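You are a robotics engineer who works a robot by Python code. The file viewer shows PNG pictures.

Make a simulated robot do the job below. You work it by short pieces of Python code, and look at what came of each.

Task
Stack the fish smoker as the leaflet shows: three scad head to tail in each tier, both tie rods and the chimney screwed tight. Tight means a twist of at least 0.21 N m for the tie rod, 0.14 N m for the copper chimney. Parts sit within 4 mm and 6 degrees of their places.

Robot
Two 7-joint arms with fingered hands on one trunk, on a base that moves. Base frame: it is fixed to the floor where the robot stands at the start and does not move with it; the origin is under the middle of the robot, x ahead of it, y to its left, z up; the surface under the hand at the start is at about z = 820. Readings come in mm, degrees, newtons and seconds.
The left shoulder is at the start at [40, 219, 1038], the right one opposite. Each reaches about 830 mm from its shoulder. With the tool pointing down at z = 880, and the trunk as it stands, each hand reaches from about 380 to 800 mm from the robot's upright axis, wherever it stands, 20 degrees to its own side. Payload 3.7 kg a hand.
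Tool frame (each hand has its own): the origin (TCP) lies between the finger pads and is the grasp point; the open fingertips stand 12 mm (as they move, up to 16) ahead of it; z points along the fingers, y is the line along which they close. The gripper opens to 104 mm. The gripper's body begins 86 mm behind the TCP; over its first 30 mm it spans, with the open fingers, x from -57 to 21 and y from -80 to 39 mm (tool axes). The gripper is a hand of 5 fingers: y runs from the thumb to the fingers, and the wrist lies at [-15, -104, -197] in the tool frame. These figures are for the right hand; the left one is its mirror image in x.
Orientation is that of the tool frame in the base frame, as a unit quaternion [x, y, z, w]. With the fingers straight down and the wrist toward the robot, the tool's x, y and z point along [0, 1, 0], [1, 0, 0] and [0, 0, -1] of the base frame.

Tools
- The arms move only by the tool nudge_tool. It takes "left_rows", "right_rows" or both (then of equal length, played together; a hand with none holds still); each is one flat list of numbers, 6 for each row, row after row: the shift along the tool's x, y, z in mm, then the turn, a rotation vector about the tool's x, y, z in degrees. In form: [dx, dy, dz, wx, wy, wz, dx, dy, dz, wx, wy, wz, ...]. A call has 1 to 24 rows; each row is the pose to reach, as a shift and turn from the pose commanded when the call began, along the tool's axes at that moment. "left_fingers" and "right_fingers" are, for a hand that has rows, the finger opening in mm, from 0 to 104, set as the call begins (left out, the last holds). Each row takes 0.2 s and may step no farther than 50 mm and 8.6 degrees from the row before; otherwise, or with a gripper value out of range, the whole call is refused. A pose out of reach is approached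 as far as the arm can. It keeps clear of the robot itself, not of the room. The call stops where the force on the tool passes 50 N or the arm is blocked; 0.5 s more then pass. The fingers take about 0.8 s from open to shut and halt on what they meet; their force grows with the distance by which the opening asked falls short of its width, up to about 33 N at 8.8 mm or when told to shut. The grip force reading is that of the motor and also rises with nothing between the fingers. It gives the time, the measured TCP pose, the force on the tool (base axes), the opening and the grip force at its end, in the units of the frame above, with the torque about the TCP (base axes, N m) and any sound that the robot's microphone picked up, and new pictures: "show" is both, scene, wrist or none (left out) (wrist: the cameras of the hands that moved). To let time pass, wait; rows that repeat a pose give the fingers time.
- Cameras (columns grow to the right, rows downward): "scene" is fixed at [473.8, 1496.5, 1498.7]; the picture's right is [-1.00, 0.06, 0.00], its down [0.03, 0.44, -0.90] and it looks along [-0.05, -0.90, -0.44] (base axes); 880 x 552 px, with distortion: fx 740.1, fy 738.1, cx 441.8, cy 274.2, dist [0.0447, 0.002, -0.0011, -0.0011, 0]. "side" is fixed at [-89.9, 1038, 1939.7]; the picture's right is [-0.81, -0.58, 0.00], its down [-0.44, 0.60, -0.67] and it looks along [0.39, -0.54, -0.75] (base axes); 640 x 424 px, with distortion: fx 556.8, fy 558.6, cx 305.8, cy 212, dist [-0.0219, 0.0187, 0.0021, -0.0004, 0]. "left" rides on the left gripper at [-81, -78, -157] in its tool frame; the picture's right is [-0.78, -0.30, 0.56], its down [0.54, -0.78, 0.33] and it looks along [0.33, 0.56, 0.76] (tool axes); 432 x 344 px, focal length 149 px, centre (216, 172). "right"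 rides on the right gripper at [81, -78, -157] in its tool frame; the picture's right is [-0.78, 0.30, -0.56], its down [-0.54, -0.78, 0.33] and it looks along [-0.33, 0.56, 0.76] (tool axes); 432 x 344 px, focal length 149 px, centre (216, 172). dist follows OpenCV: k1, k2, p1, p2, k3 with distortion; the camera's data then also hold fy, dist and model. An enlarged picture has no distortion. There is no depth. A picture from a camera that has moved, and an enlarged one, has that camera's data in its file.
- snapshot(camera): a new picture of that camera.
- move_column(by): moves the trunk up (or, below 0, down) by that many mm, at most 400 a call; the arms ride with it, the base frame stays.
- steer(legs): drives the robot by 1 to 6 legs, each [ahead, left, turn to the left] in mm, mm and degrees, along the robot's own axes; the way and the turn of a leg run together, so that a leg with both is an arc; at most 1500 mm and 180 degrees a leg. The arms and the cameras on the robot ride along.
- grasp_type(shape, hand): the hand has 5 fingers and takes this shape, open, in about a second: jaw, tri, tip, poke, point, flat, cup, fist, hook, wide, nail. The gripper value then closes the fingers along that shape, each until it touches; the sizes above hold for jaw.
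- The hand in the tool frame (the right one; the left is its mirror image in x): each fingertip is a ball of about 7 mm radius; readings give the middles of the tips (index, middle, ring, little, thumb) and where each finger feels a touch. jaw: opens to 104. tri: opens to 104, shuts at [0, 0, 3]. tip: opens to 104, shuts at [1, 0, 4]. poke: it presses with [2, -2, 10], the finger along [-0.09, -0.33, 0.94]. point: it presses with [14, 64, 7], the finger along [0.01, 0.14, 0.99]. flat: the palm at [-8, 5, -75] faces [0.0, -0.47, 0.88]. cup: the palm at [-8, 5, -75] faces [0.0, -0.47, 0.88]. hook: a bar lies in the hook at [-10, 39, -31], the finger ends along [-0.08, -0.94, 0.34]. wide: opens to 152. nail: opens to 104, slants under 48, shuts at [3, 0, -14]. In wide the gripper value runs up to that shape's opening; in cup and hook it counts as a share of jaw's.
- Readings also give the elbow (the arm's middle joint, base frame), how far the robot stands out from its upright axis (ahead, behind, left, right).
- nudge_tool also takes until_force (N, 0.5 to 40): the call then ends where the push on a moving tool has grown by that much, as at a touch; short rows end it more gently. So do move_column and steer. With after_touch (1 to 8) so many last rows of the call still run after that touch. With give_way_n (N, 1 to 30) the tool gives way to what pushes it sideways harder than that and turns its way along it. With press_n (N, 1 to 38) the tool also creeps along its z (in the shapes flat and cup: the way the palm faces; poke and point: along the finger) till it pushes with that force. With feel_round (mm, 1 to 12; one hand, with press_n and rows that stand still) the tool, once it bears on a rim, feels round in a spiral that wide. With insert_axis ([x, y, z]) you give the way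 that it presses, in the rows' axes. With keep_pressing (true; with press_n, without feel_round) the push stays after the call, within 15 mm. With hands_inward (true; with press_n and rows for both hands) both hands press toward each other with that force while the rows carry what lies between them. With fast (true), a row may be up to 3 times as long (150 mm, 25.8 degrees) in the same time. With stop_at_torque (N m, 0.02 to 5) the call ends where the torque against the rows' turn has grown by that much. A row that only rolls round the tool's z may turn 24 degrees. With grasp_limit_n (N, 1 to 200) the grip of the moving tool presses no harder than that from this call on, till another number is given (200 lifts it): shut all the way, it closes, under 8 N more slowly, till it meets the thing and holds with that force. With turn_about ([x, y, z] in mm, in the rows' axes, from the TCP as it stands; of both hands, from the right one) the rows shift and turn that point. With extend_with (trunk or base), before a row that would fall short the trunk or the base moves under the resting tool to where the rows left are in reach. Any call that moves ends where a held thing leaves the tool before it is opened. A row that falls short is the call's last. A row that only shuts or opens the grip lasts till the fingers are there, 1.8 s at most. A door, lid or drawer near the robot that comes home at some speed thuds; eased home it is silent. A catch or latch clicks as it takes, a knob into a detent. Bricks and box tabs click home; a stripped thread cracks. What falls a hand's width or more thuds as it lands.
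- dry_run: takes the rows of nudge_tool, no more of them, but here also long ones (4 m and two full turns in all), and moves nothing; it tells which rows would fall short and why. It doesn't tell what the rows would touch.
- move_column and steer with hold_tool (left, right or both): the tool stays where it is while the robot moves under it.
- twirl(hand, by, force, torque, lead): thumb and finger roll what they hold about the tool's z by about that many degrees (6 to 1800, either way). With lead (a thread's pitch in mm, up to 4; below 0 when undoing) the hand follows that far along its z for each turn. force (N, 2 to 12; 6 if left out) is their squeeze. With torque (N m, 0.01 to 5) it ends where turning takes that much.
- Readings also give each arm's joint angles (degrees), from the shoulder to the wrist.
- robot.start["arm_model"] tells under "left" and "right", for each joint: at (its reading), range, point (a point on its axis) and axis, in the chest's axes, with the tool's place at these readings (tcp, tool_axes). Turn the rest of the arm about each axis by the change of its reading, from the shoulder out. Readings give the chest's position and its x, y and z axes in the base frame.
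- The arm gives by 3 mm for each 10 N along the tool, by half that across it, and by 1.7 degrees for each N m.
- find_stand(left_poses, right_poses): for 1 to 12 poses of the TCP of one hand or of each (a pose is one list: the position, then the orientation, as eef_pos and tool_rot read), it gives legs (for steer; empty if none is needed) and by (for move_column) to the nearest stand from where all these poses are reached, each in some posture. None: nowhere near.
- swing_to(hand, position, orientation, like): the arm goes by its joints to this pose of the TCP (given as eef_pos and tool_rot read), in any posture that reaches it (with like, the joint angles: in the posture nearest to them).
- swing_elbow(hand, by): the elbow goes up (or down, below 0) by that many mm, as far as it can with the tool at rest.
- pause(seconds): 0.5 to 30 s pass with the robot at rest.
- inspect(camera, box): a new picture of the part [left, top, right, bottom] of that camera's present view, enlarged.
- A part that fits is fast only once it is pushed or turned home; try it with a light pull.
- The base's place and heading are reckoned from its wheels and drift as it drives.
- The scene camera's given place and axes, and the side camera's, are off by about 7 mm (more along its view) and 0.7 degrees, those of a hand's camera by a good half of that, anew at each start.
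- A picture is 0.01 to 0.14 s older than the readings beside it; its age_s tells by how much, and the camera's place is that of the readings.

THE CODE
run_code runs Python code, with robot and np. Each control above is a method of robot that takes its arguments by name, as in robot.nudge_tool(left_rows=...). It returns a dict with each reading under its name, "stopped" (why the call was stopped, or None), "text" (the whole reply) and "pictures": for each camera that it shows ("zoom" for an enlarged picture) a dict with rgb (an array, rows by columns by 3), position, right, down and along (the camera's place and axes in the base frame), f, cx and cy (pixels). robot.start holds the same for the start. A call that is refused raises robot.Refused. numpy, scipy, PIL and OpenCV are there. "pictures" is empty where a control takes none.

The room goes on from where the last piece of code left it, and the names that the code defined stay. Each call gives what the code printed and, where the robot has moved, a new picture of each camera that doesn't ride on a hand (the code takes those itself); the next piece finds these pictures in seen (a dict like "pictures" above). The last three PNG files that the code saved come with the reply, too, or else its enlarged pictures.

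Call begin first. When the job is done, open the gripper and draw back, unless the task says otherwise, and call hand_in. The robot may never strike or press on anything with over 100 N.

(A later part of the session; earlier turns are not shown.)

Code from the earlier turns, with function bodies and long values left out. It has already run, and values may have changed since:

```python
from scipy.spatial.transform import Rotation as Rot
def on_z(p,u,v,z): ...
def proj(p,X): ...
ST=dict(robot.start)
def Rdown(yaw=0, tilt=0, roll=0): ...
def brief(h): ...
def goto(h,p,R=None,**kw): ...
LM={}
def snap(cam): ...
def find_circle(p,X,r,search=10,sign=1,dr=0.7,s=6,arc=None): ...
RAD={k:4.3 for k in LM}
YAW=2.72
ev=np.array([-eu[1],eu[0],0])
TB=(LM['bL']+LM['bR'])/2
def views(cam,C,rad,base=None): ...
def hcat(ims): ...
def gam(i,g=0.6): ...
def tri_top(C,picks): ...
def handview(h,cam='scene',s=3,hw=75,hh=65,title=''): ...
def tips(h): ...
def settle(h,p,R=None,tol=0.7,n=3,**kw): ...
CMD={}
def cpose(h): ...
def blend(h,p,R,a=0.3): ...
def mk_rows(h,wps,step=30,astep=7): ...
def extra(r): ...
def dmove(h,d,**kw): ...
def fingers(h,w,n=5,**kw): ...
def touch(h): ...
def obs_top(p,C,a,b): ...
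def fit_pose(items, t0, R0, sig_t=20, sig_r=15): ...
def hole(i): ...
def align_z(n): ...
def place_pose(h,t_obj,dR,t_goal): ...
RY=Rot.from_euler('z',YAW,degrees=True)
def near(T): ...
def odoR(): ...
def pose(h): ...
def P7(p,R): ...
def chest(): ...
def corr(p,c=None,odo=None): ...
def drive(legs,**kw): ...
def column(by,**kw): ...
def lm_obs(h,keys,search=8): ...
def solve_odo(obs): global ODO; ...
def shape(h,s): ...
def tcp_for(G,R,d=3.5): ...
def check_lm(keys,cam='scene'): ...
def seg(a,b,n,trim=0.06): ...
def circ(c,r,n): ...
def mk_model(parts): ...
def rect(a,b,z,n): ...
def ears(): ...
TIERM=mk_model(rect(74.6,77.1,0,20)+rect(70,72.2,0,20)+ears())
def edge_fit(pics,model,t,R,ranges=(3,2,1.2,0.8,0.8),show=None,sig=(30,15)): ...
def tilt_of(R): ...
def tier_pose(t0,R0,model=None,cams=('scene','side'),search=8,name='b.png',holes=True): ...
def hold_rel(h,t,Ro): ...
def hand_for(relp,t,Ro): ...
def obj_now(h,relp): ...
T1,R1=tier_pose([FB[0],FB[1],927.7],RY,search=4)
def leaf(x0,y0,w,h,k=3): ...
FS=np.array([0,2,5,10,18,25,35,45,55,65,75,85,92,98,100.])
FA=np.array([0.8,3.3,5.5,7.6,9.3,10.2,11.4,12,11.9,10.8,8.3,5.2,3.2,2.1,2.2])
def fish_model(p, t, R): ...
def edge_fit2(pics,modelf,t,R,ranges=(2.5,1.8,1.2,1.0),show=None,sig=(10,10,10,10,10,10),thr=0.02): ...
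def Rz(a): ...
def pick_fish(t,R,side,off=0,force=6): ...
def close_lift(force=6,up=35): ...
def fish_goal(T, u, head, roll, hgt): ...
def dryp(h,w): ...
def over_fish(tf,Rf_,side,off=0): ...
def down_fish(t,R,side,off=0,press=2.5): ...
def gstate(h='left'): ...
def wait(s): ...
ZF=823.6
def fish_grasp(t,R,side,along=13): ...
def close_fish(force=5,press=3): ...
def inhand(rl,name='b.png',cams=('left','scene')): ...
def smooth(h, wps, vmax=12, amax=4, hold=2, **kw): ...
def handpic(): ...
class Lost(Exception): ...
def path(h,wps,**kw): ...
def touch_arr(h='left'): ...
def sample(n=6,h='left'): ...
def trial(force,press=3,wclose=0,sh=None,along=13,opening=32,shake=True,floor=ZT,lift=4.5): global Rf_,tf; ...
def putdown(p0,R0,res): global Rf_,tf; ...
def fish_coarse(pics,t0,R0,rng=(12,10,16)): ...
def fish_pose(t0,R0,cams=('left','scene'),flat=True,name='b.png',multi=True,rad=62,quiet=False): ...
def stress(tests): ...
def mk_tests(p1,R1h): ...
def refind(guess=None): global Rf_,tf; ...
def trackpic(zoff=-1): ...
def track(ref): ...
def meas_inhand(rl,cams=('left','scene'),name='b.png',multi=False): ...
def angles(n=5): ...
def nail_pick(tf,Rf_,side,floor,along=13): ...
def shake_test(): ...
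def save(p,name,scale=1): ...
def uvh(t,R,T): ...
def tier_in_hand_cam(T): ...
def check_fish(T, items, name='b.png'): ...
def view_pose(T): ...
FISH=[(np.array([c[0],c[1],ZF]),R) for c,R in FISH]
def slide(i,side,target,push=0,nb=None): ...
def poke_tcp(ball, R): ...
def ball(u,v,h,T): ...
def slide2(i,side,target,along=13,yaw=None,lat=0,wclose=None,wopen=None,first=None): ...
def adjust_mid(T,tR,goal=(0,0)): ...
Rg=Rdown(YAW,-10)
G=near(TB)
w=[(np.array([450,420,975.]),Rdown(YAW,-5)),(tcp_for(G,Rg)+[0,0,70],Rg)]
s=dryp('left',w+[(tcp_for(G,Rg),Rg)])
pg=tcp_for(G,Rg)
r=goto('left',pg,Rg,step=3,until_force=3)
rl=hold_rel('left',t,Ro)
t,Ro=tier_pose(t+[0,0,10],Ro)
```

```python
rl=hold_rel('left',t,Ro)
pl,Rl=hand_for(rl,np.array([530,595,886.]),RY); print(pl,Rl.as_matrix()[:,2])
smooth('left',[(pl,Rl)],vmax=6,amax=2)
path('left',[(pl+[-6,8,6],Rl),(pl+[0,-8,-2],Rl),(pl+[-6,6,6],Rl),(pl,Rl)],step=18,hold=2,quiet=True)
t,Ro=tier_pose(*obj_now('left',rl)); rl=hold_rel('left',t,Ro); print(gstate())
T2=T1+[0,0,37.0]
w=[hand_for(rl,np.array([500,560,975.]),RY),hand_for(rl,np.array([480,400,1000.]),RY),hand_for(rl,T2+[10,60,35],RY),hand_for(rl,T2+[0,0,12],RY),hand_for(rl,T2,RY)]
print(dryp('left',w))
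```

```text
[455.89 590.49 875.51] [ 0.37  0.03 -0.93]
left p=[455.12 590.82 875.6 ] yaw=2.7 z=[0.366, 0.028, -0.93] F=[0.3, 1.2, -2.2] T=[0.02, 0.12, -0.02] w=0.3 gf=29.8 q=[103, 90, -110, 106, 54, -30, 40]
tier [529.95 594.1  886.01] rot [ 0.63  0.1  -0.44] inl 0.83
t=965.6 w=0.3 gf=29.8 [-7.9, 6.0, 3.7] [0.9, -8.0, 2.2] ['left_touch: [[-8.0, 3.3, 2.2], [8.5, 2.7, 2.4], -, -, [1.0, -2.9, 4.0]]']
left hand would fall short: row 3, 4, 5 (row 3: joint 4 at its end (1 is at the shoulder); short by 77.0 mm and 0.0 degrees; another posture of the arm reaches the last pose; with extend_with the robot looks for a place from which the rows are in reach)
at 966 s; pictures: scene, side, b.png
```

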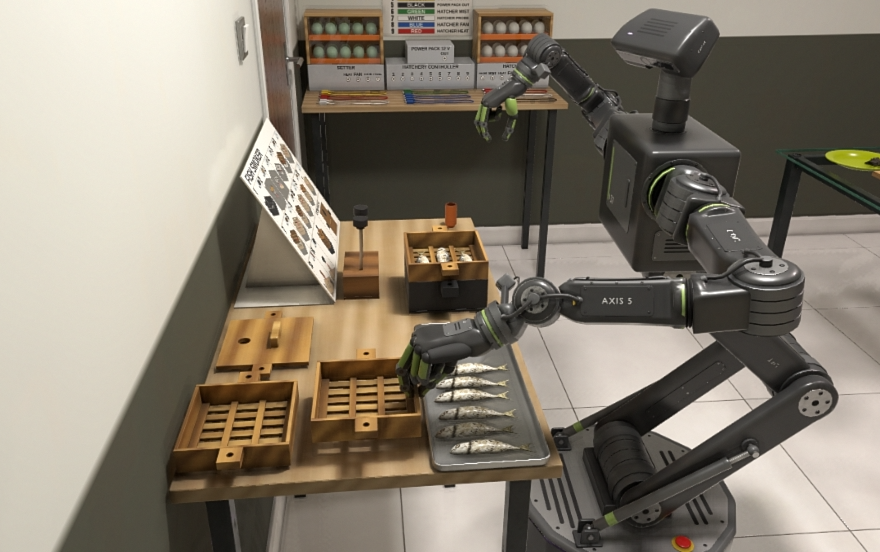

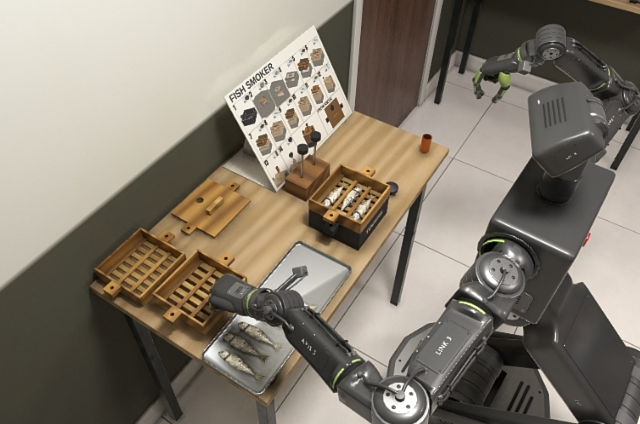

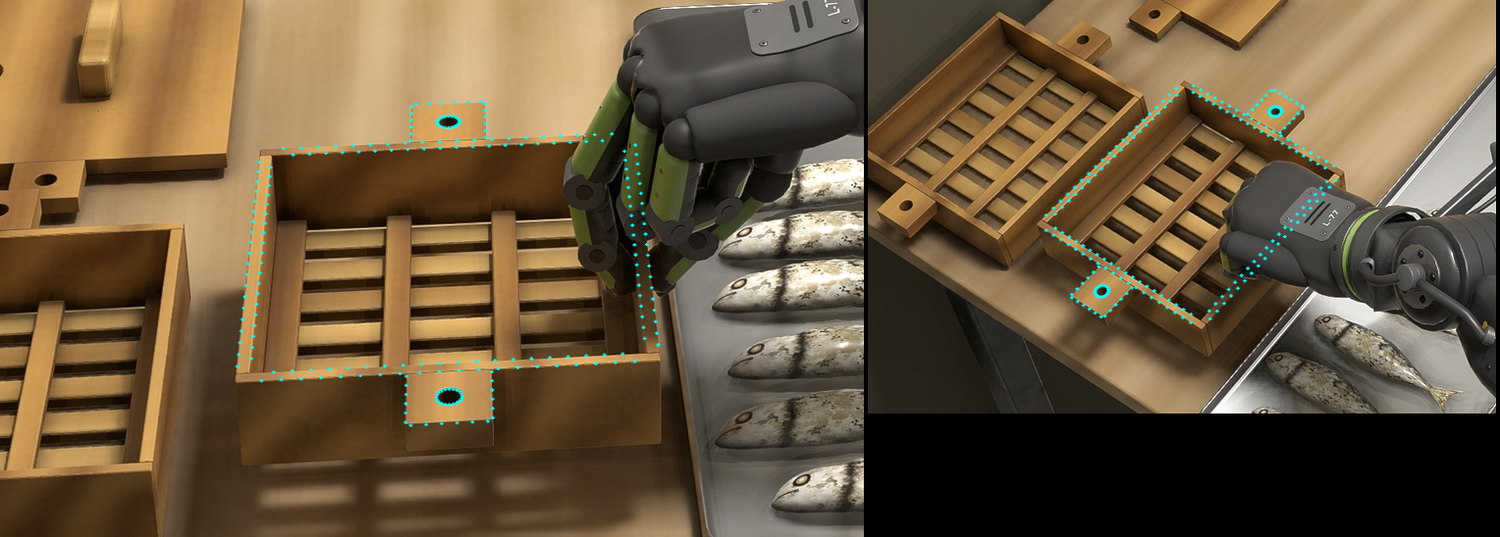

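```python
p=snap('scene')
print('glass table leg foot',on_z(p,762,316,0),' top corner',on_z(p,778,151,750),on_z(p,778,151,800))
print(robot.find_stand(left_poses=[P7(*x) for x in w]))
for dx in (60,100,140):
    print(dx,dryp('left',[(p_+[dx,0,0],R_) for p_,R_ in w]))
print(ST['stands out'])
save(p,'a.png')
```

```text
glass table leg foot [-1022.66 -1149.16     0.  ]  top corner [ -868.83 -1017.6    750.  ] [-780.05 -851.08  800.  ]
{'stopped': None, 'text': 'legs: []\nby: -100.0', 'legs': [], 'by': -100.0, 'pictures': {}}
60 every row is in reach
100 every row is in reach
140 every row is in reach
[549.0, 401.0, 595.0, 601.0]
at 966 s; pictures: scene, side, a.png
```

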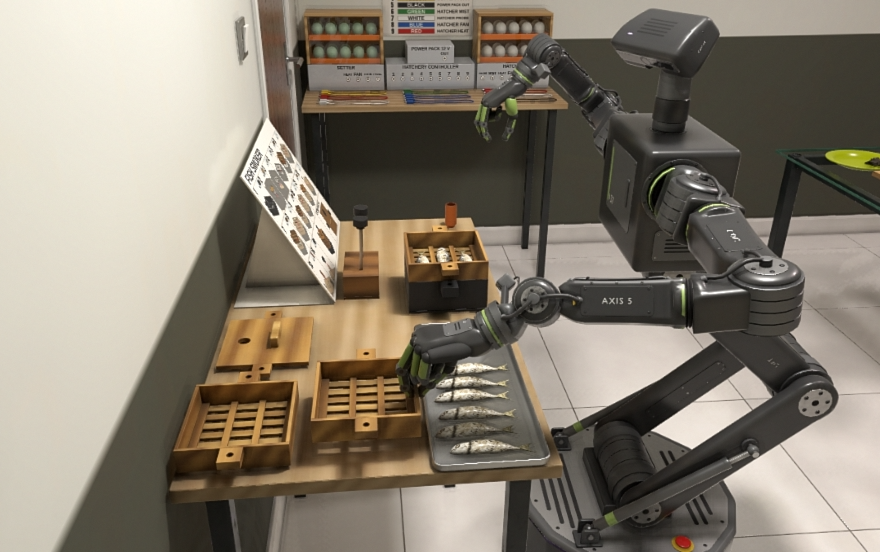

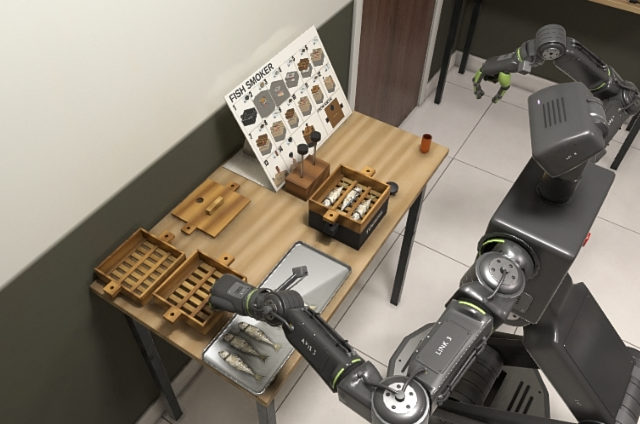

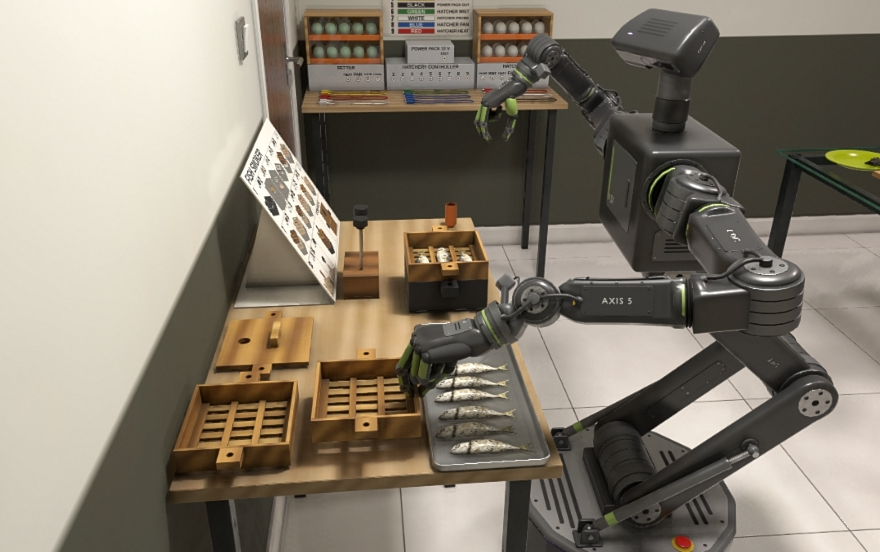

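```python
dmove('left',[0,0,10],step=4,quiet=True)
drive([[-80,0,0]],hold_tool='left'); print(brief('left'),gstate())
t,Ro=tier_pose(*obj_now('left',rl)); print(t-obj_now('left',rl)[0]); rl=hold_rel('left',t,Ro)
w=[hand_for(rl,np.array([520,580,950.]),RY),hand_for(rl,np.array([470,470,1000.]),RY),hand_for(rl,T2+[10,120,38],RY),hand_for(rl,T2+[0,0,35],RY),hand_for(rl,T2+[0,0,14],RY)]
s=dryp('left',w+[hand_for(rl,T2,RY)]); print(s); assert 'every row' in s
smooth('left',w,vmax=16,amax=3); print(gstate())
t,Ro=tier_pose(*obj_now('left',rl)); rl=hold_rel('left',t,Ro); print(t-T2)
```

```text
None [-141.3, 118.2, -0.4] [-138.8, 117.2, 1059.1]
left p=[456.51 590.32 886.2 ] yaw=1.9 z=[0.372, 0.029, -0.928] F=[0.5, -1.2, -1.2] T=[-0.03, 0.06, -0.02] w=0.3 gf=30.4 q=[99, 76, -107, 89, 62, -28, 35] t=968.8 w=0.3 gf=30.4 [-7.9, 6.0, 3.7] [0.9, -8.0, 2.2] ['left_touch: [[-7.5, 3.4, 1.5], [9.2, 1.9, 2.5], -, -, [1.0, -4.3, 4.0]]']
tier [528.26 594.88 896.63] rot [ 0.65 -0.18 -0.1 ] inl 0.84
[-2.33  1.12 -0.44]
every row is in reach
left p=[322.64 179.31 968.7 ] yaw=1.9 z=[0.369, 0.02, -0.929] F=[-0.7, -0.3, -2.3] T=[-0.02, 0.15, 0.01] w=0.3 gf=30.0 q=[109, 30, -97, 130, 47, -94, 102]
t=978.0 w=0.3 gf=30.0 [-6.6, 6.6, 3.0] [0.3, -9.2, 2.6] ['left_touch: [[-8.2, 1.7, 2.2], [8.3, -0.7, 1.4], -, -, [0.6, -5.4, 4.3]]']
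tier [393.61 183.97 979.33] rot [ 0.18 -1.74 -0.07] inl 0.36
[ 1.06 -0.21 14.72]
at 978 s; pictures: scene, side, b.png
```

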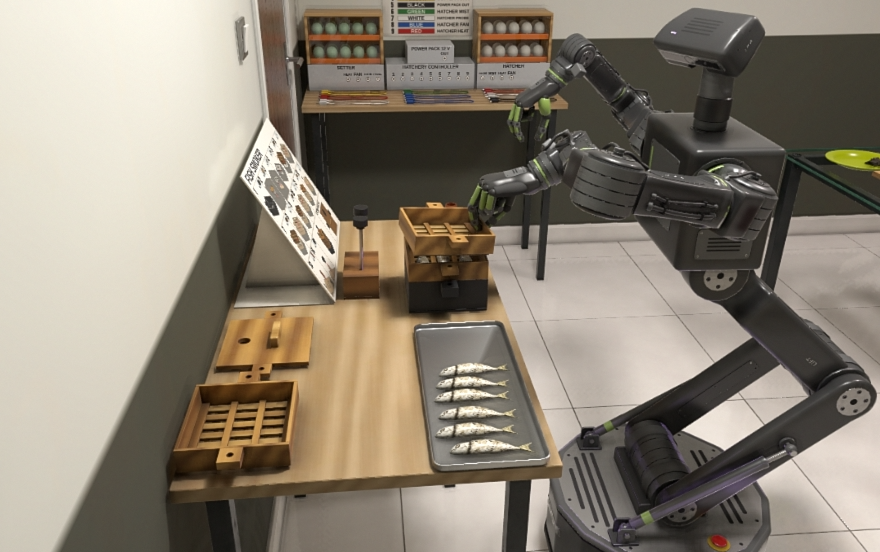

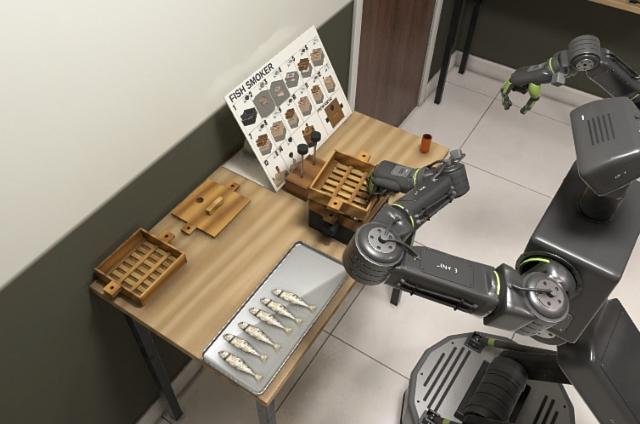

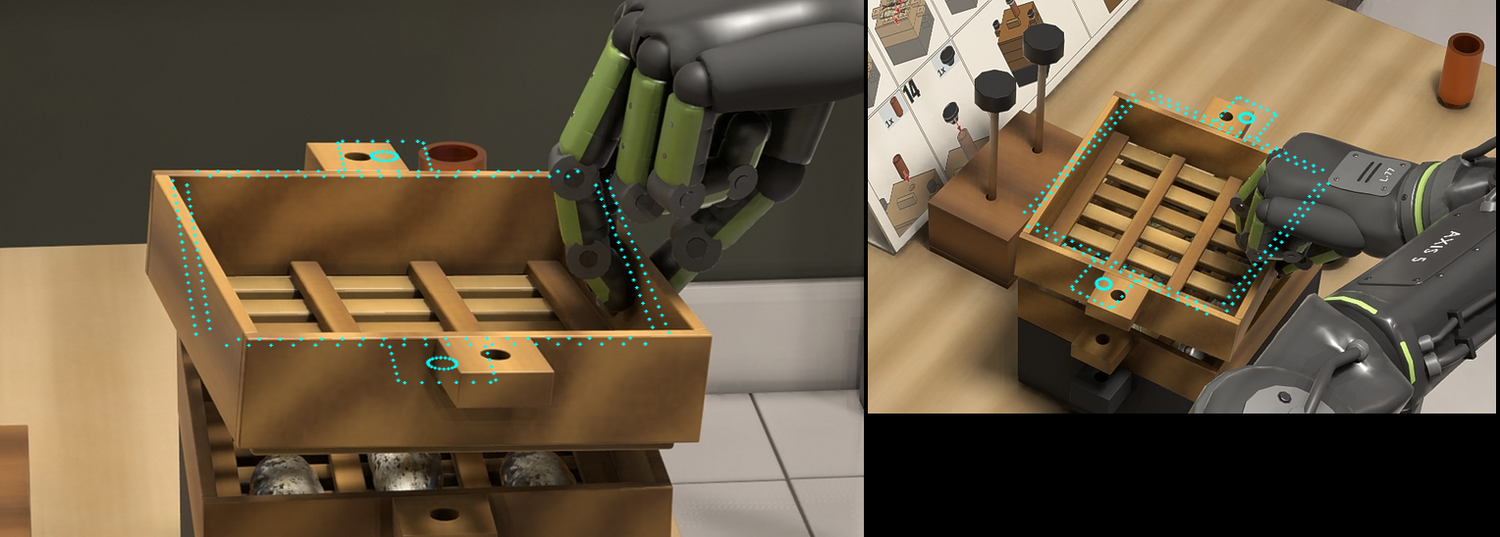

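```python
def tier_pose_wide(t0,R0,piv,yaws=(-8,-4,0,4,8,12),name='b.png'):
    pics=[views(c,t0,110)[1] for c in ('scene','side')]; best=None
    for y in yaws:
        Q=Rz(y); t1=piv+Q.apply(t0-piv); R1=Q*R0; H=[]
        for s in(1,-1):
            for p in pics:
                Y,rr_,s_,vis=find_circle(p,t1+R1.apply([0,92*s,0]),4.5,7,1,0.4,s=4)
                if s_>0.6: H.append((np.array([0,92.*s,0]),(p,*proj(p,Y))))
        if len(H)>=3: t1,R1,e=fit_pose(H,t1,R1,10,3)
        t,R,inl=edge_fit(pics,TIERM,t1,R1,ranges=(2.5,1.5,1.0,0.8))
        if best is None or inl>best[2]: best=(t,R,inl)
        if inl>0.75: break
    ims=[]; t,R,inl=edge_fit(pics,TIERM,best[0],best[1],ranges=(0.8,0.6),show=ims)
    if name: save(hcat(ims),name)
    print('tier',t,'rot',tilt_of(R),'inl %.2f'%inl); return t,R
t,Ro=tier_pose_wide(t,RY,pose('left')[0],yaws=(8,6,10,4))
print(t-T2, ST['left_fingertips'])
```

```text
tier [390.67 193.28 984.28] rot [ 1.09 -4.41  7.9 ] inl 0.82
[-1.89  9.11 19.68] [[-6.6, 6.6, 3.0], [8.4, 3.3, 2.6], [25.0, -5.5, -64.9], [37.5, -4.8, -69.5], [0.3, -9.2, 2.6]]
at 978 s; pictures: b.png
```

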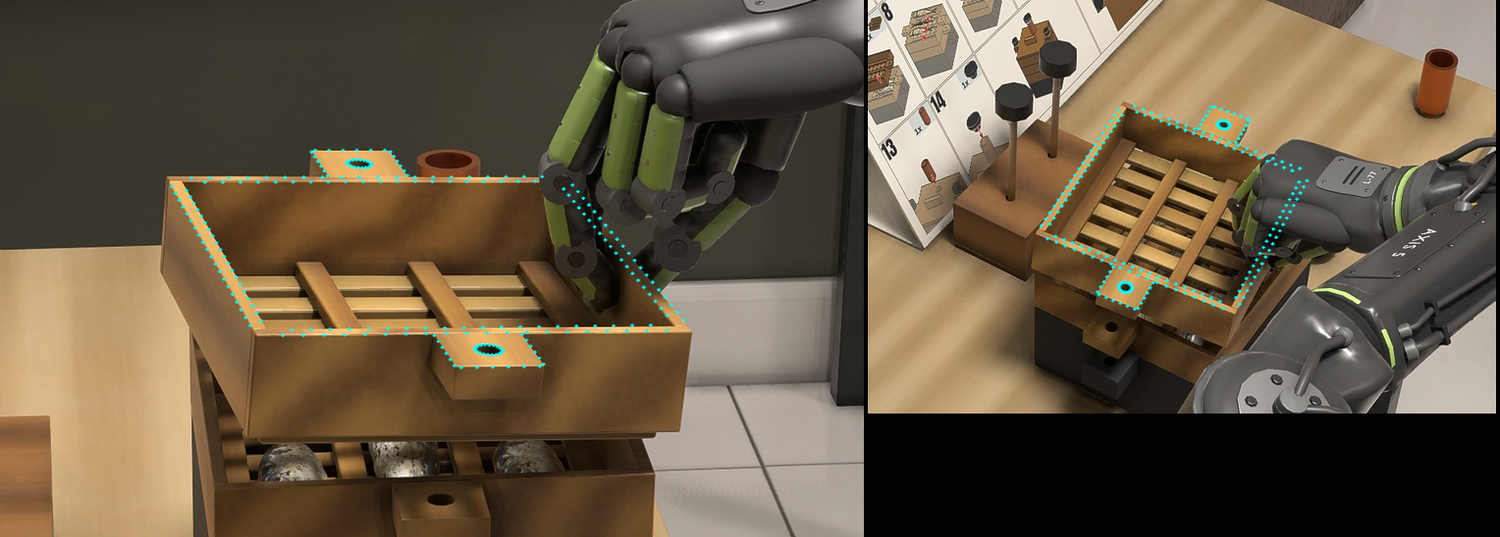

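```python
rl=hold_rel('left',t,Ro)
smooth('left',[hand_for(rl,T2+[0,0,19],RY)],vmax=4,amax=1.5); print(gstate())
t,Ro=tier_pose_wide(*obj_now('left',rl),pose('left')[0],yaws=(0,-4,4,-8)); rl=hold_rel('left',t,Ro); print(t-T2)
wait(2);print(gstate())
t,Ro=tier_pose_wide(*obj_now('left',rl),pose('left')[0],yaws=(0,-4,4,-8)); rl=hold_rel('left',t,Ro); print(t-T2)
```

```text
left p=[321.54 178.91 973.2 ] yaw=-5.2 z=[0.294, -0.047, -0.955] F=[-0.9, -0.2, -1.3] T=[-0.02, 0.12, 0.04] w=0.3 gf=30.3 q=[110, 35, -95, 129, 53, -84, 93]
t=981.0 w=0.3 gf=30.3 [-8.1, 5.1, 3.4] [3.7, -7.4, 2.6] ['left_touch: [[-8.0, 1.1, 1.7], [9.4, 3.0, 2.6], -, -, [2.0, -4.5, 3.6]]']
tier [393.56 174.69 982.96] rot [ 1.49  1.17 -7.91] inl 0.32
[ 1.   -9.49 18.36]
t=983.0 w=0.3 gf=29.8 [-9.1, 6.6, 4.0] [1.5, -8.1, 2.5] ['left_touch: [[-9.0, 1.4, 2.4], [8.3, 0.9, 1.1], -, -, [1.0, -4.1, 4.0]]']
tier [393.34 176.87 979.25] rot [ 2.32  2.77 -5.93] inl 0.83
[ 0.78 -7.31 14.65]
at 983 s; pictures: scene, side, b.png
```

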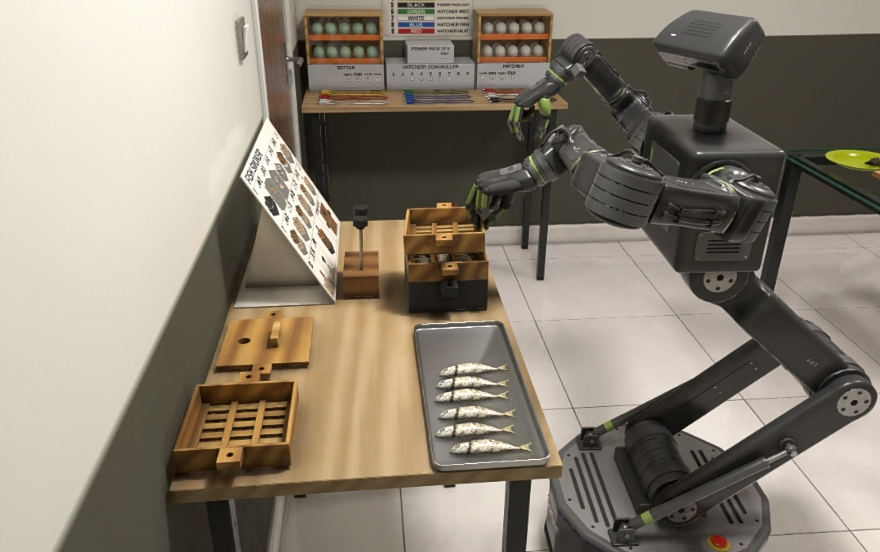

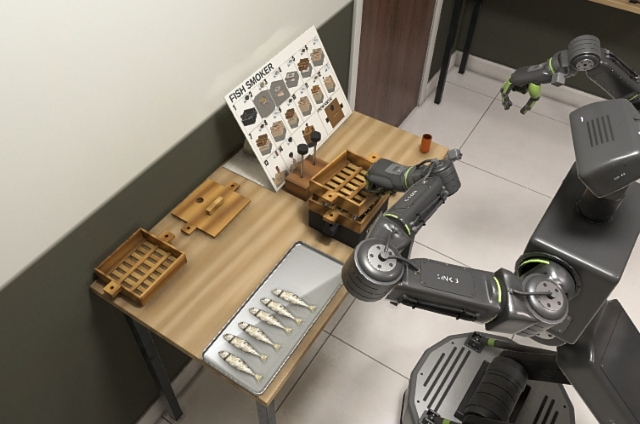

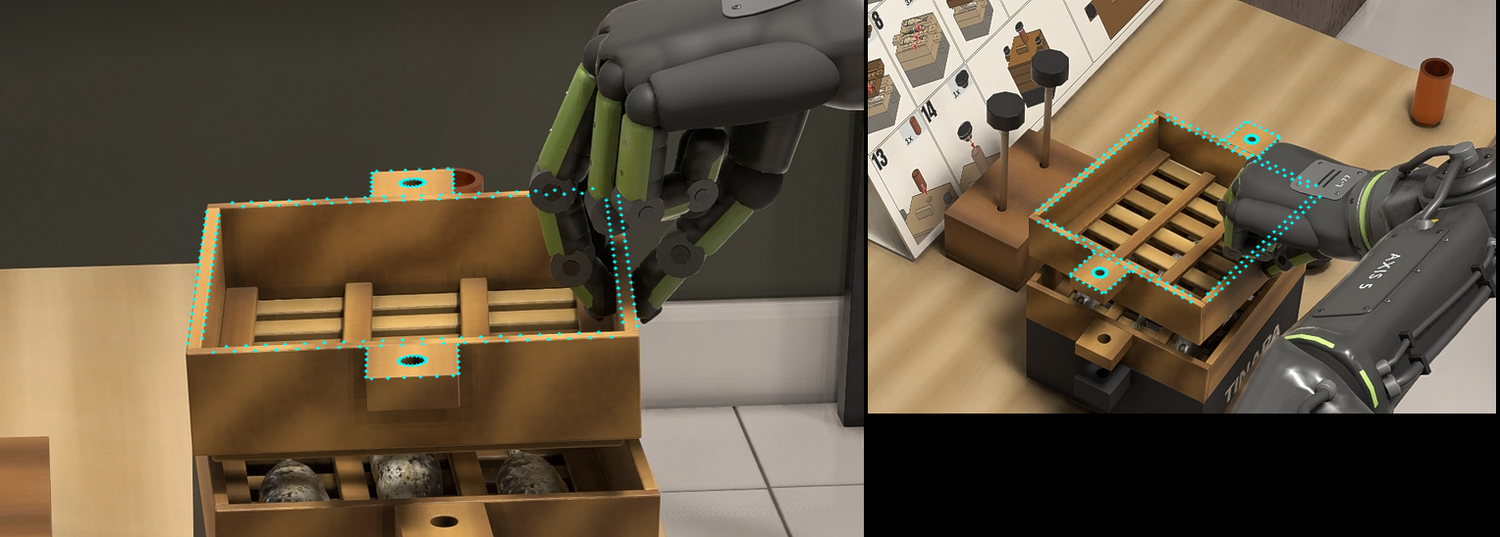

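```python
smooth('left',[hand_for(rl,T2+[0,0,19],RY)],vmax=4,amax=1.5)
for i in range(5):
    wait(1.0); ft=np.array(ST['left_fingertips']); print(ST['time_s'],ft[0],ft[1],ft[4],ST['left_finger_force'],ST['left_mean force'])
    t,Ro=tier_pose_wide(*obj_now('left',rl),pose('left')[0],yaws=(0,-4,4,-8,8),name=None); print(t-T2)
```

```text
left p=[321.04 178.51 973.3 ] yaw=1.5 z=[0.348, -0.047, -0.936] F=[-0.3, -0.3, -2.3] T=[-0.01, 0.08, 0.01] w=0.3 gf=29.9 q=[110, 33, -95, 130, 49, -90, 101]
986.3 [-8.2  5.9  3.3] [9.1 5.  3.2] [ 1.5 -8.1  2.5] 30.5 [-0.23, 0.22, -1.52]
tier [392.18 183.02 983.93] rot [-0.26 -0.05 -0.5 ] inl 0.84
[-0.37 -1.15 19.32]
987.3 [-8.2  5.9  3.3] [9.1 5.  3.2] [ 1.5 -8.1  2.5] 30.0 [0.02, -0.28, -1.54]
tier [392.19 183.08 983.94] rot [-0.25 -0.04 -0.47] inl 0.84
[-0.36 -1.09 19.34]
988.3 [-8.2  5.9  3.3] [9.1 5.  3.2] [ 1.5 -8.1  2.5] 30.1 [0.04, -0.02, -1.43]
tier [392.19 183.05 983.91] rot [-0.25 -0.04 -0.47] inl 0.84
[-0.37 -1.13 19.31]
989.3 [-8.2  5.9  3.3] [9.1 5.  3.2] [ 0.1 -6.7  3.8] 30.1 [0.13, 0.23, -1.34]
tier [392.18 183.45 983.9 ] rot [-0.47 -0.05 -0.08] inl 0.83
[-0.38 -0.72 19.3 ]
990.3 [-8.2  5.9  3.3] [9.1 5.  3.2] [ 0.1 -6.7  3.8] 30.1 [-0.06, -0.14, -1.54]
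tier [392.26 183.34 983.76] rot [-0.57  0.06 -0.2 ] inl 0.84
[-0.3  -0.83 19.16]
at 990 s; pictures: scene, side, 1608_zoom.png, 1611_zoom.png, 1613_zoom.png
```

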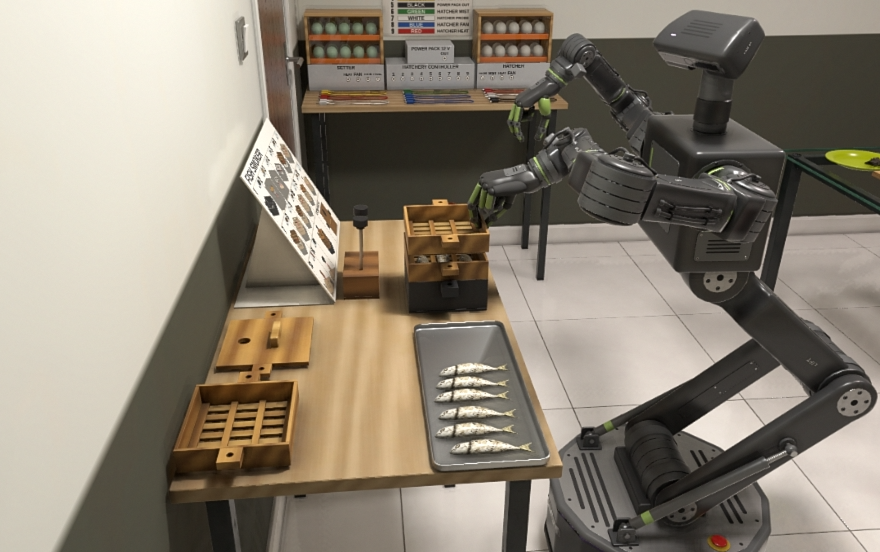

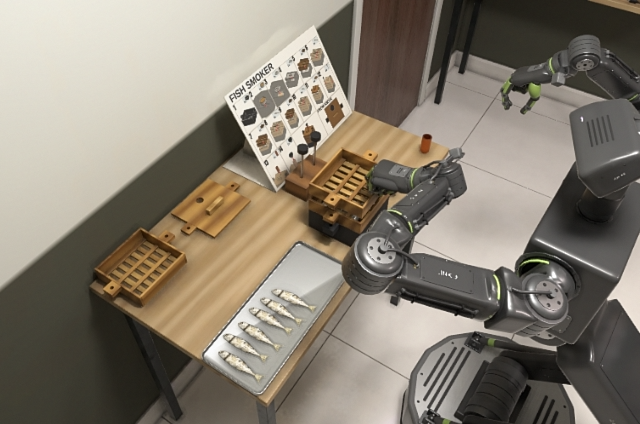

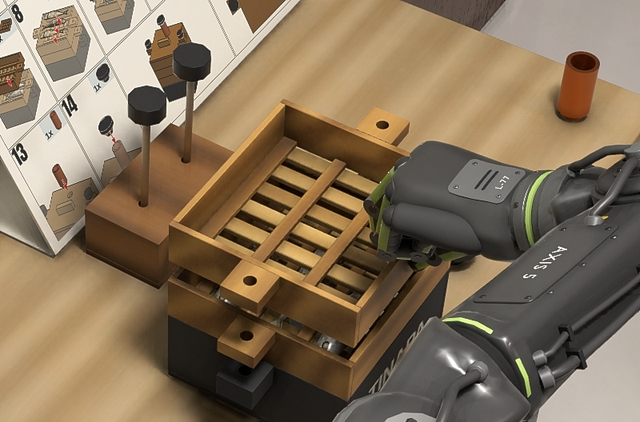

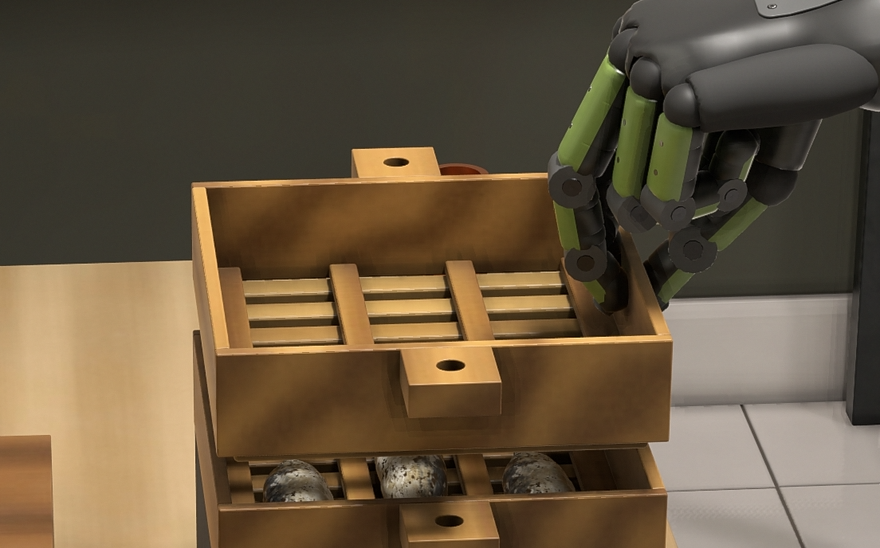

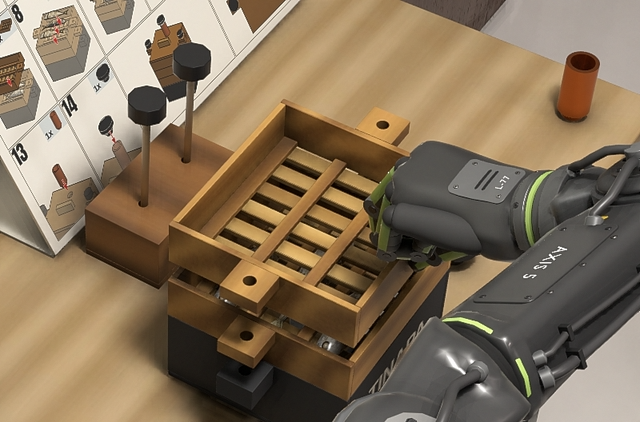

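```python
T1=np.array([392.45,184.05,927.65]); T2=T1+[0,0,37.0]
def seat_tier(Tg,rl,meas=None):
    meas=meas or (lambda: tier_pose_wide(*obj_now('left',rl),pose('left')[0],yaws=(0,-4,4,-8,8)))
    for k in range(4):
        goto('left',*hand_for(rl,Tg+[0,0,7.5],RY),step=2,astep=1,hold=3,until_force=3,quiet=True)
        t,Ro=meas(); rl=hold_rel('left',t,Ro); e=t-Tg; print('off',e)
        if np.abs(e[:2]).max()<0.8 and np.abs(tilt_of(Ro)).max()<0.6: break
    else: raise Lost('not aligned')
    r=goto('left',*hand_for(rl,Tg+[0,0,-2.5],RY),step=1.2,until_force=3); print(gstate())
    t,Ro=meas(); print('off',t-Tg); return t,Ro,rl
rl=hold_rel('left',t,Ro)
t,Ro,rl=seat_tier(T2,rl)
```

```text
tier [393.07 183.43 971.45] rot [-0.01  0.38 -0.81] inl 0.85
off [ 0.62 -0.62  6.8 ]
tier [392.95 184.2  973.07] rot [-0.03 -0.48  0.18] inl 0.85
off [0.5  0.15 8.42]
  > stopped in row 9 (left hand): the force on the tool changed by as much as was asked; the commanded pose now lies on the row's line, as far along as the tool got
STOPPED: stopped in row 9 (left hand): the force on the tool changed by as much as was asked; the commanded pose now lies on the row's line, as far along as the tool got
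left p=[320.24 178.41 954.  ] yaw=2.2 z=[0.35, -0.033, -0.936] F=[0.1, -0.3, -1.0] T=[-0.02, 0.11, 0.0] w=0.3 gf=30.6 q=[107, 32, -98, 131, 45, -91, 104]
t=996.0 w=0.3 gf=30.6 [-8.2, 5.9, 3.3] [0.1, -6.7, 3.8] ['left_touch: [[-9.2, 2.1, 2.6], [7.6, 3.0, 2.7], -, -, [-0.2, -3.4, 4.3]]']
tier [392.51 182.92 964.79] rot [-0.07 -0.45 -0.26] inl 0.84
off [ 0.06 -1.13  0.14]
at 996 s; pictures: scene, side, b.png
```

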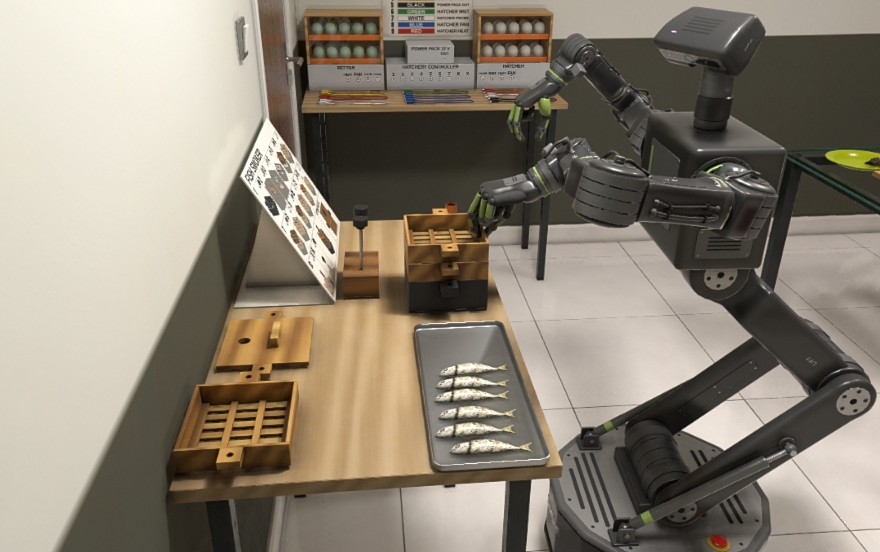

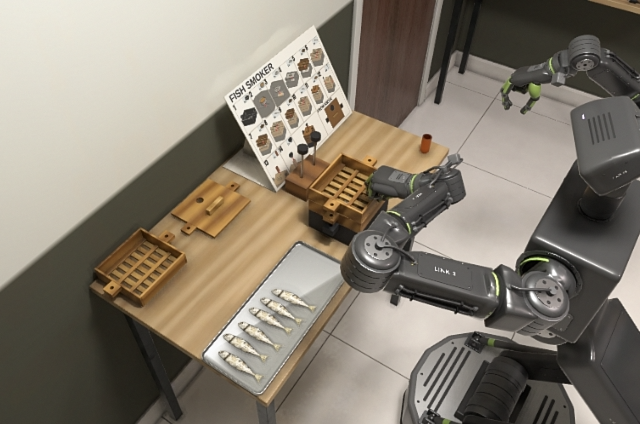

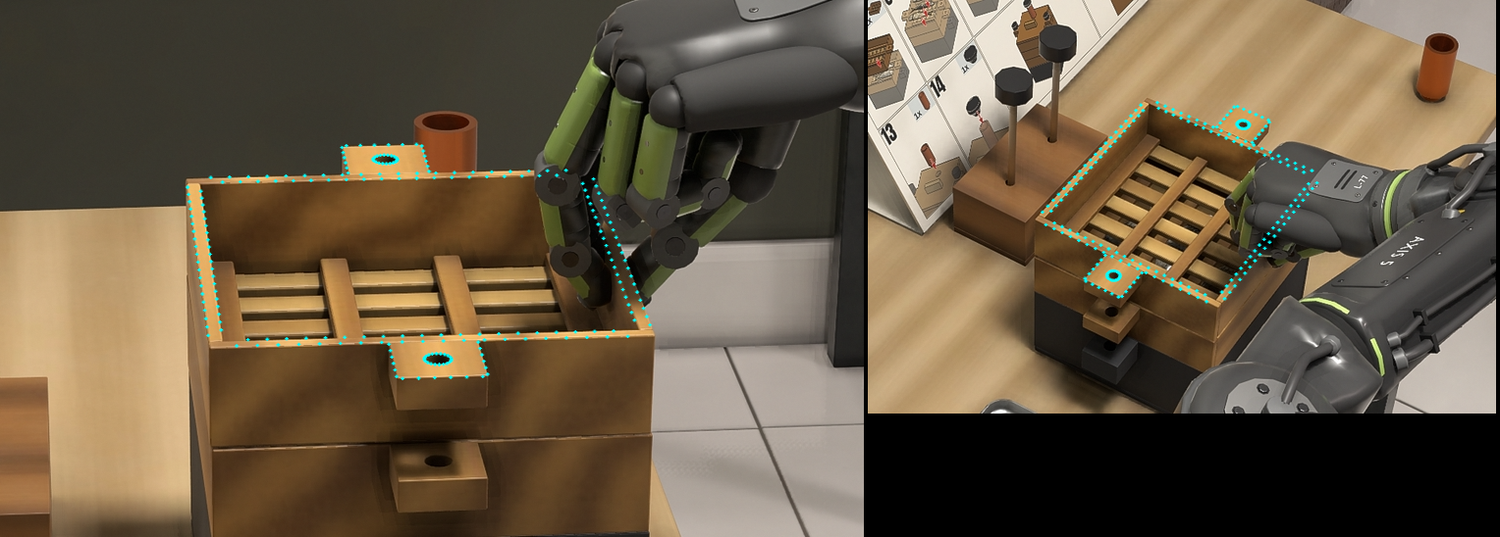

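```python
fingers('left',20,n=6); print(brief('left'))
p0,R0=cpose('left'); goto('left',p0+[0,0,20],R0,step=5,until_force=3,quiet=True); goto('left',p0+[2,0,45],R0,step=10,until_force=3)
t,Ro=tier_pose(T2,RY); T2=t.copy()
s=dryp('left',[(np.array([400,230,1030.]),Rdown(YAW,-8)),view_pose(T2)]); print(s); assert 'every' in s
smooth('left',[(np.array([400,230,1030.]),Rdown(YAW,-8)),view_pose(T2)],vmax=22,amax=6)
LM['tL']=T2+92*ev; LM['tR']=T2-92*ev; RAD['tL']=RAD['tR']=4.3
o,i=lm_obs('left',['tL','tR','lL','lR','lC','cR','chim']); print([x[1] for x in i]); solve_odo(o)
t,Ro=tier_pose(T2,RY); T2=t.copy()
```

```text
left p=[319.94 178.41 953.7 ] yaw=2.2 z=[0.351, -0.031, -0.936] F=[-1.0, 0.0, 0.2] T=[0.02, -0.02, 0.02] w=21.2 gf=0.1 q=[107, 32, -98, 131, 45, -92, 104]
left p=[ 322.64  178.71 1000.4 ] yaw=2.2 z=[0.352, -0.032, -0.935] F=[-0.3, 0.0, -0.7] T=[0.02, -0.01, 0.0] w=21.2 gf=0.1 q=[111, 32, -92, 128, 52, -92, 99]
tier [392.5  184.04 964.71] rot [-0.06 -0.06 -0.1 ] inl 0.87
every row is in reach
left p=[ 447.5   272.72 1031.8 ] yaw=2.6 z=[-0.006, -0.006, -1.0] F=[-0.2, -0.6, -0.4] T=[-0.01, 0.02, -0.01] w=21.2 gf=0.2 q=[111, 34, -90, 85, 77, -81, 54]
['tL 0.94', 'tR 0.90', 'lL 0.26', 'lR 0.89', 'lC 0.80', 'cR 0.54']
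ODO [-1.77  3.13 -0.24 -0.01] rms 0.34196633334175647 ['tL', 'tR', 'lR', 'lC']
tier [392.44 183.79 964.61] rot [-0.03 -0.01 -0.13] inl 0.75
at 1004 s; pictures: scene, side, b.png
```

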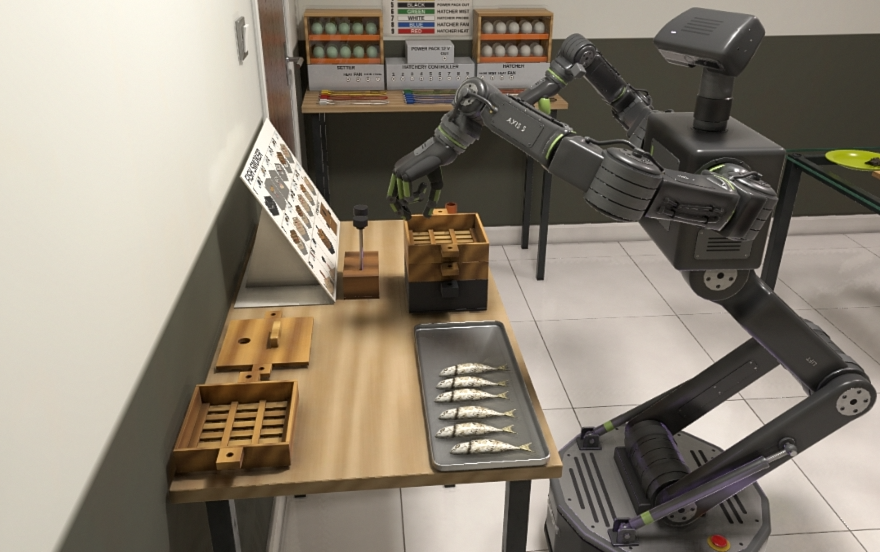

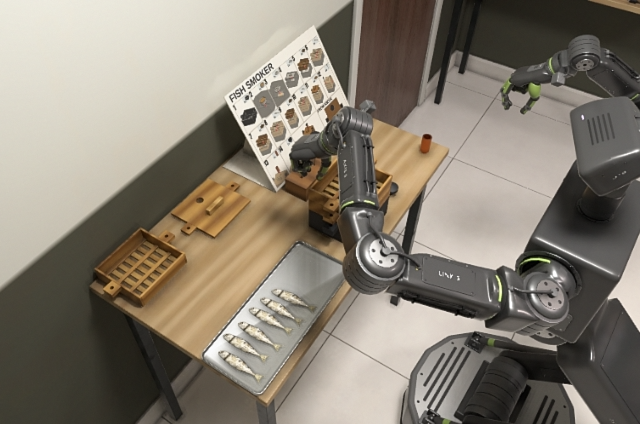

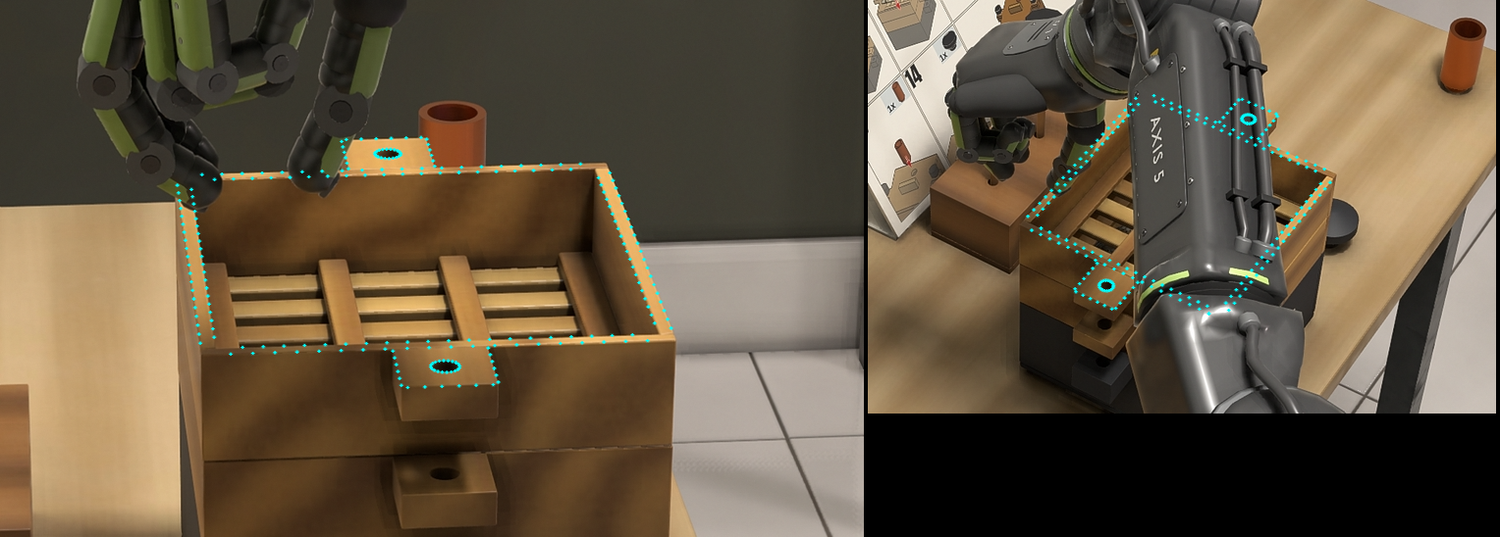

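```python
T2=np.array([392.45,183.9,964.65])
def go(h,w,**kw):
    s=dryp(h,w)
    if 'every row' not in s: raise Lost(s)
    return smooth(h,w,**kw)
def slide2(i,side,target,along=13,yaw=None,lat=0,first=None):
    tf,Rf_=FISH[i]; pg,Rh=fish_grasp(tf,Rf_,side,along); pg[2]=ZF+12.4
    smooth('left',[(pg+[0,0,45],Rh),(pg+[0,0,24],Rh)],vmax=14,amax=6,quiet=True)
    t,R=fish_pose(tf,Rf_,cams=('left','scene'),name='c.png',multi=False); pg,Rh=fish_grasp(t,R,side,along); pg[2]=ZF+12.4; CMD.pop('left',None)
    if np.linalg.norm(t-tf)>5: raise Lost('fish not where expected')
    pg=pg+R.apply([0,lat,0]); hw=np.interp(60-along,FS,FA)
    goto('left',pg+[0,0,14],Rh,step=6,quiet=True); r=goto('left',pg+[0,0,-3],Rh,step=1.5,until_force=2.2,quiet=True); print('down',pose('left')[0],gstate())
    if pose('left')[0][2]>pg[2]+3: raise Lost('finger rests on something')
    dmove('left',[0,0,0.8],quiet=True)
    fingers('left',max(2*hw-8,4),n=6,grasp_limit_n=2.5); print(gstate())
    p0,R0=cpose('left'); yaw=YAW if yaw is None else yaw; pt,Rt=fish_grasp(np.array(target,float),Rz(yaw),side,along); pt[2]=p0[2]
    try: smooth('left',([(p0+first,R0)] if first is not None else [])+[(pt,Rt)],vmax=7,amax=2,quiet=True)
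    finally: fingers('left',2*hw+9)
    p0,R0=cpose('left'); goto('left',p0+[0,0,38],R0,step=10,quiet=True)
    FISH[i]=fish_pose(np.array([target[0],target[1],ZF]),Rz(yaw),multi=2)
for i in range(3,9): FISH[i]=fish_pose(*FISH[i],cams=('scene','side'),name=None,multi=False)
go('left',[(np.array([440,380,1020.]),Rdown(-35)),(np.array([380,460,915.]),Rdown(-78))],vmax=28,amax=7,quiet=True)
shape('left','tip'); fingers('left',25)
slide2(3,-1,(364,400,ZF),along=-9,first=np.array([1,-10,0.]))
```

```text
fish [357.15 470.37 823.6 ] yaw,pitch,roll [ 8.8 -0.  -0. ] inl 0.83
fish [363.58 510.8  823.6 ] yaw,pitch,roll [ 2.59 -0.    0.  ] inl 0.85
fish [368.74 545.74 823.6 ] yaw,pitch,roll [ 5.47  0.   -0.  ] inl 0.83
fish [362.93 591.37 823.6 ] yaw,pitch,roll [ 2.33 -0.   -0.  ] inl 0.74
fish [371.01 631.06 823.6 ] yaw,pitch,roll [ 5.5 -0.   0. ] inl 0.86
fish [351.92 670.64 823.6 ] yaw,pitch,roll [ 2.77  0.   -0.  ] inl 0.87
fish [358.68 470.79 823.6 ] yaw,pitch,roll [ 9.74 -0.   -0.  ] inl 0.73
  > stopped in row 12 (left hand): the force on the tool changed by as much as was asked; the commanded pose now lies on the row's line, as far along as the tool got
STOPPED: stopped in row 12 (left hand): the force on the tool changed by as much as was asked; the commanded pose now lies on the row's line, as far along as the tool got
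down [349.69 469.38 835.96] t=1016.7 w=23.9 gf=0.1 [-0.1, 20.2, 4.1] [-0.1, -20.4, 2.4] []
t=1018.5 w=12.3 gf=2.2 [-1.5, 15.6, 4.9] [-0.1, -16.1, 3.2] ['left_touch: [[0.7, 9.4, 7.3], -, -, -, [2.7, -10.4, 6.3]]']
fish [364.03 400.93 823.6 ] yaw,pitch,roll [ 5.69  0.   -0.  ] inl 0.78
at 1025 s; pictures: scene, side, c.png, b.png
```

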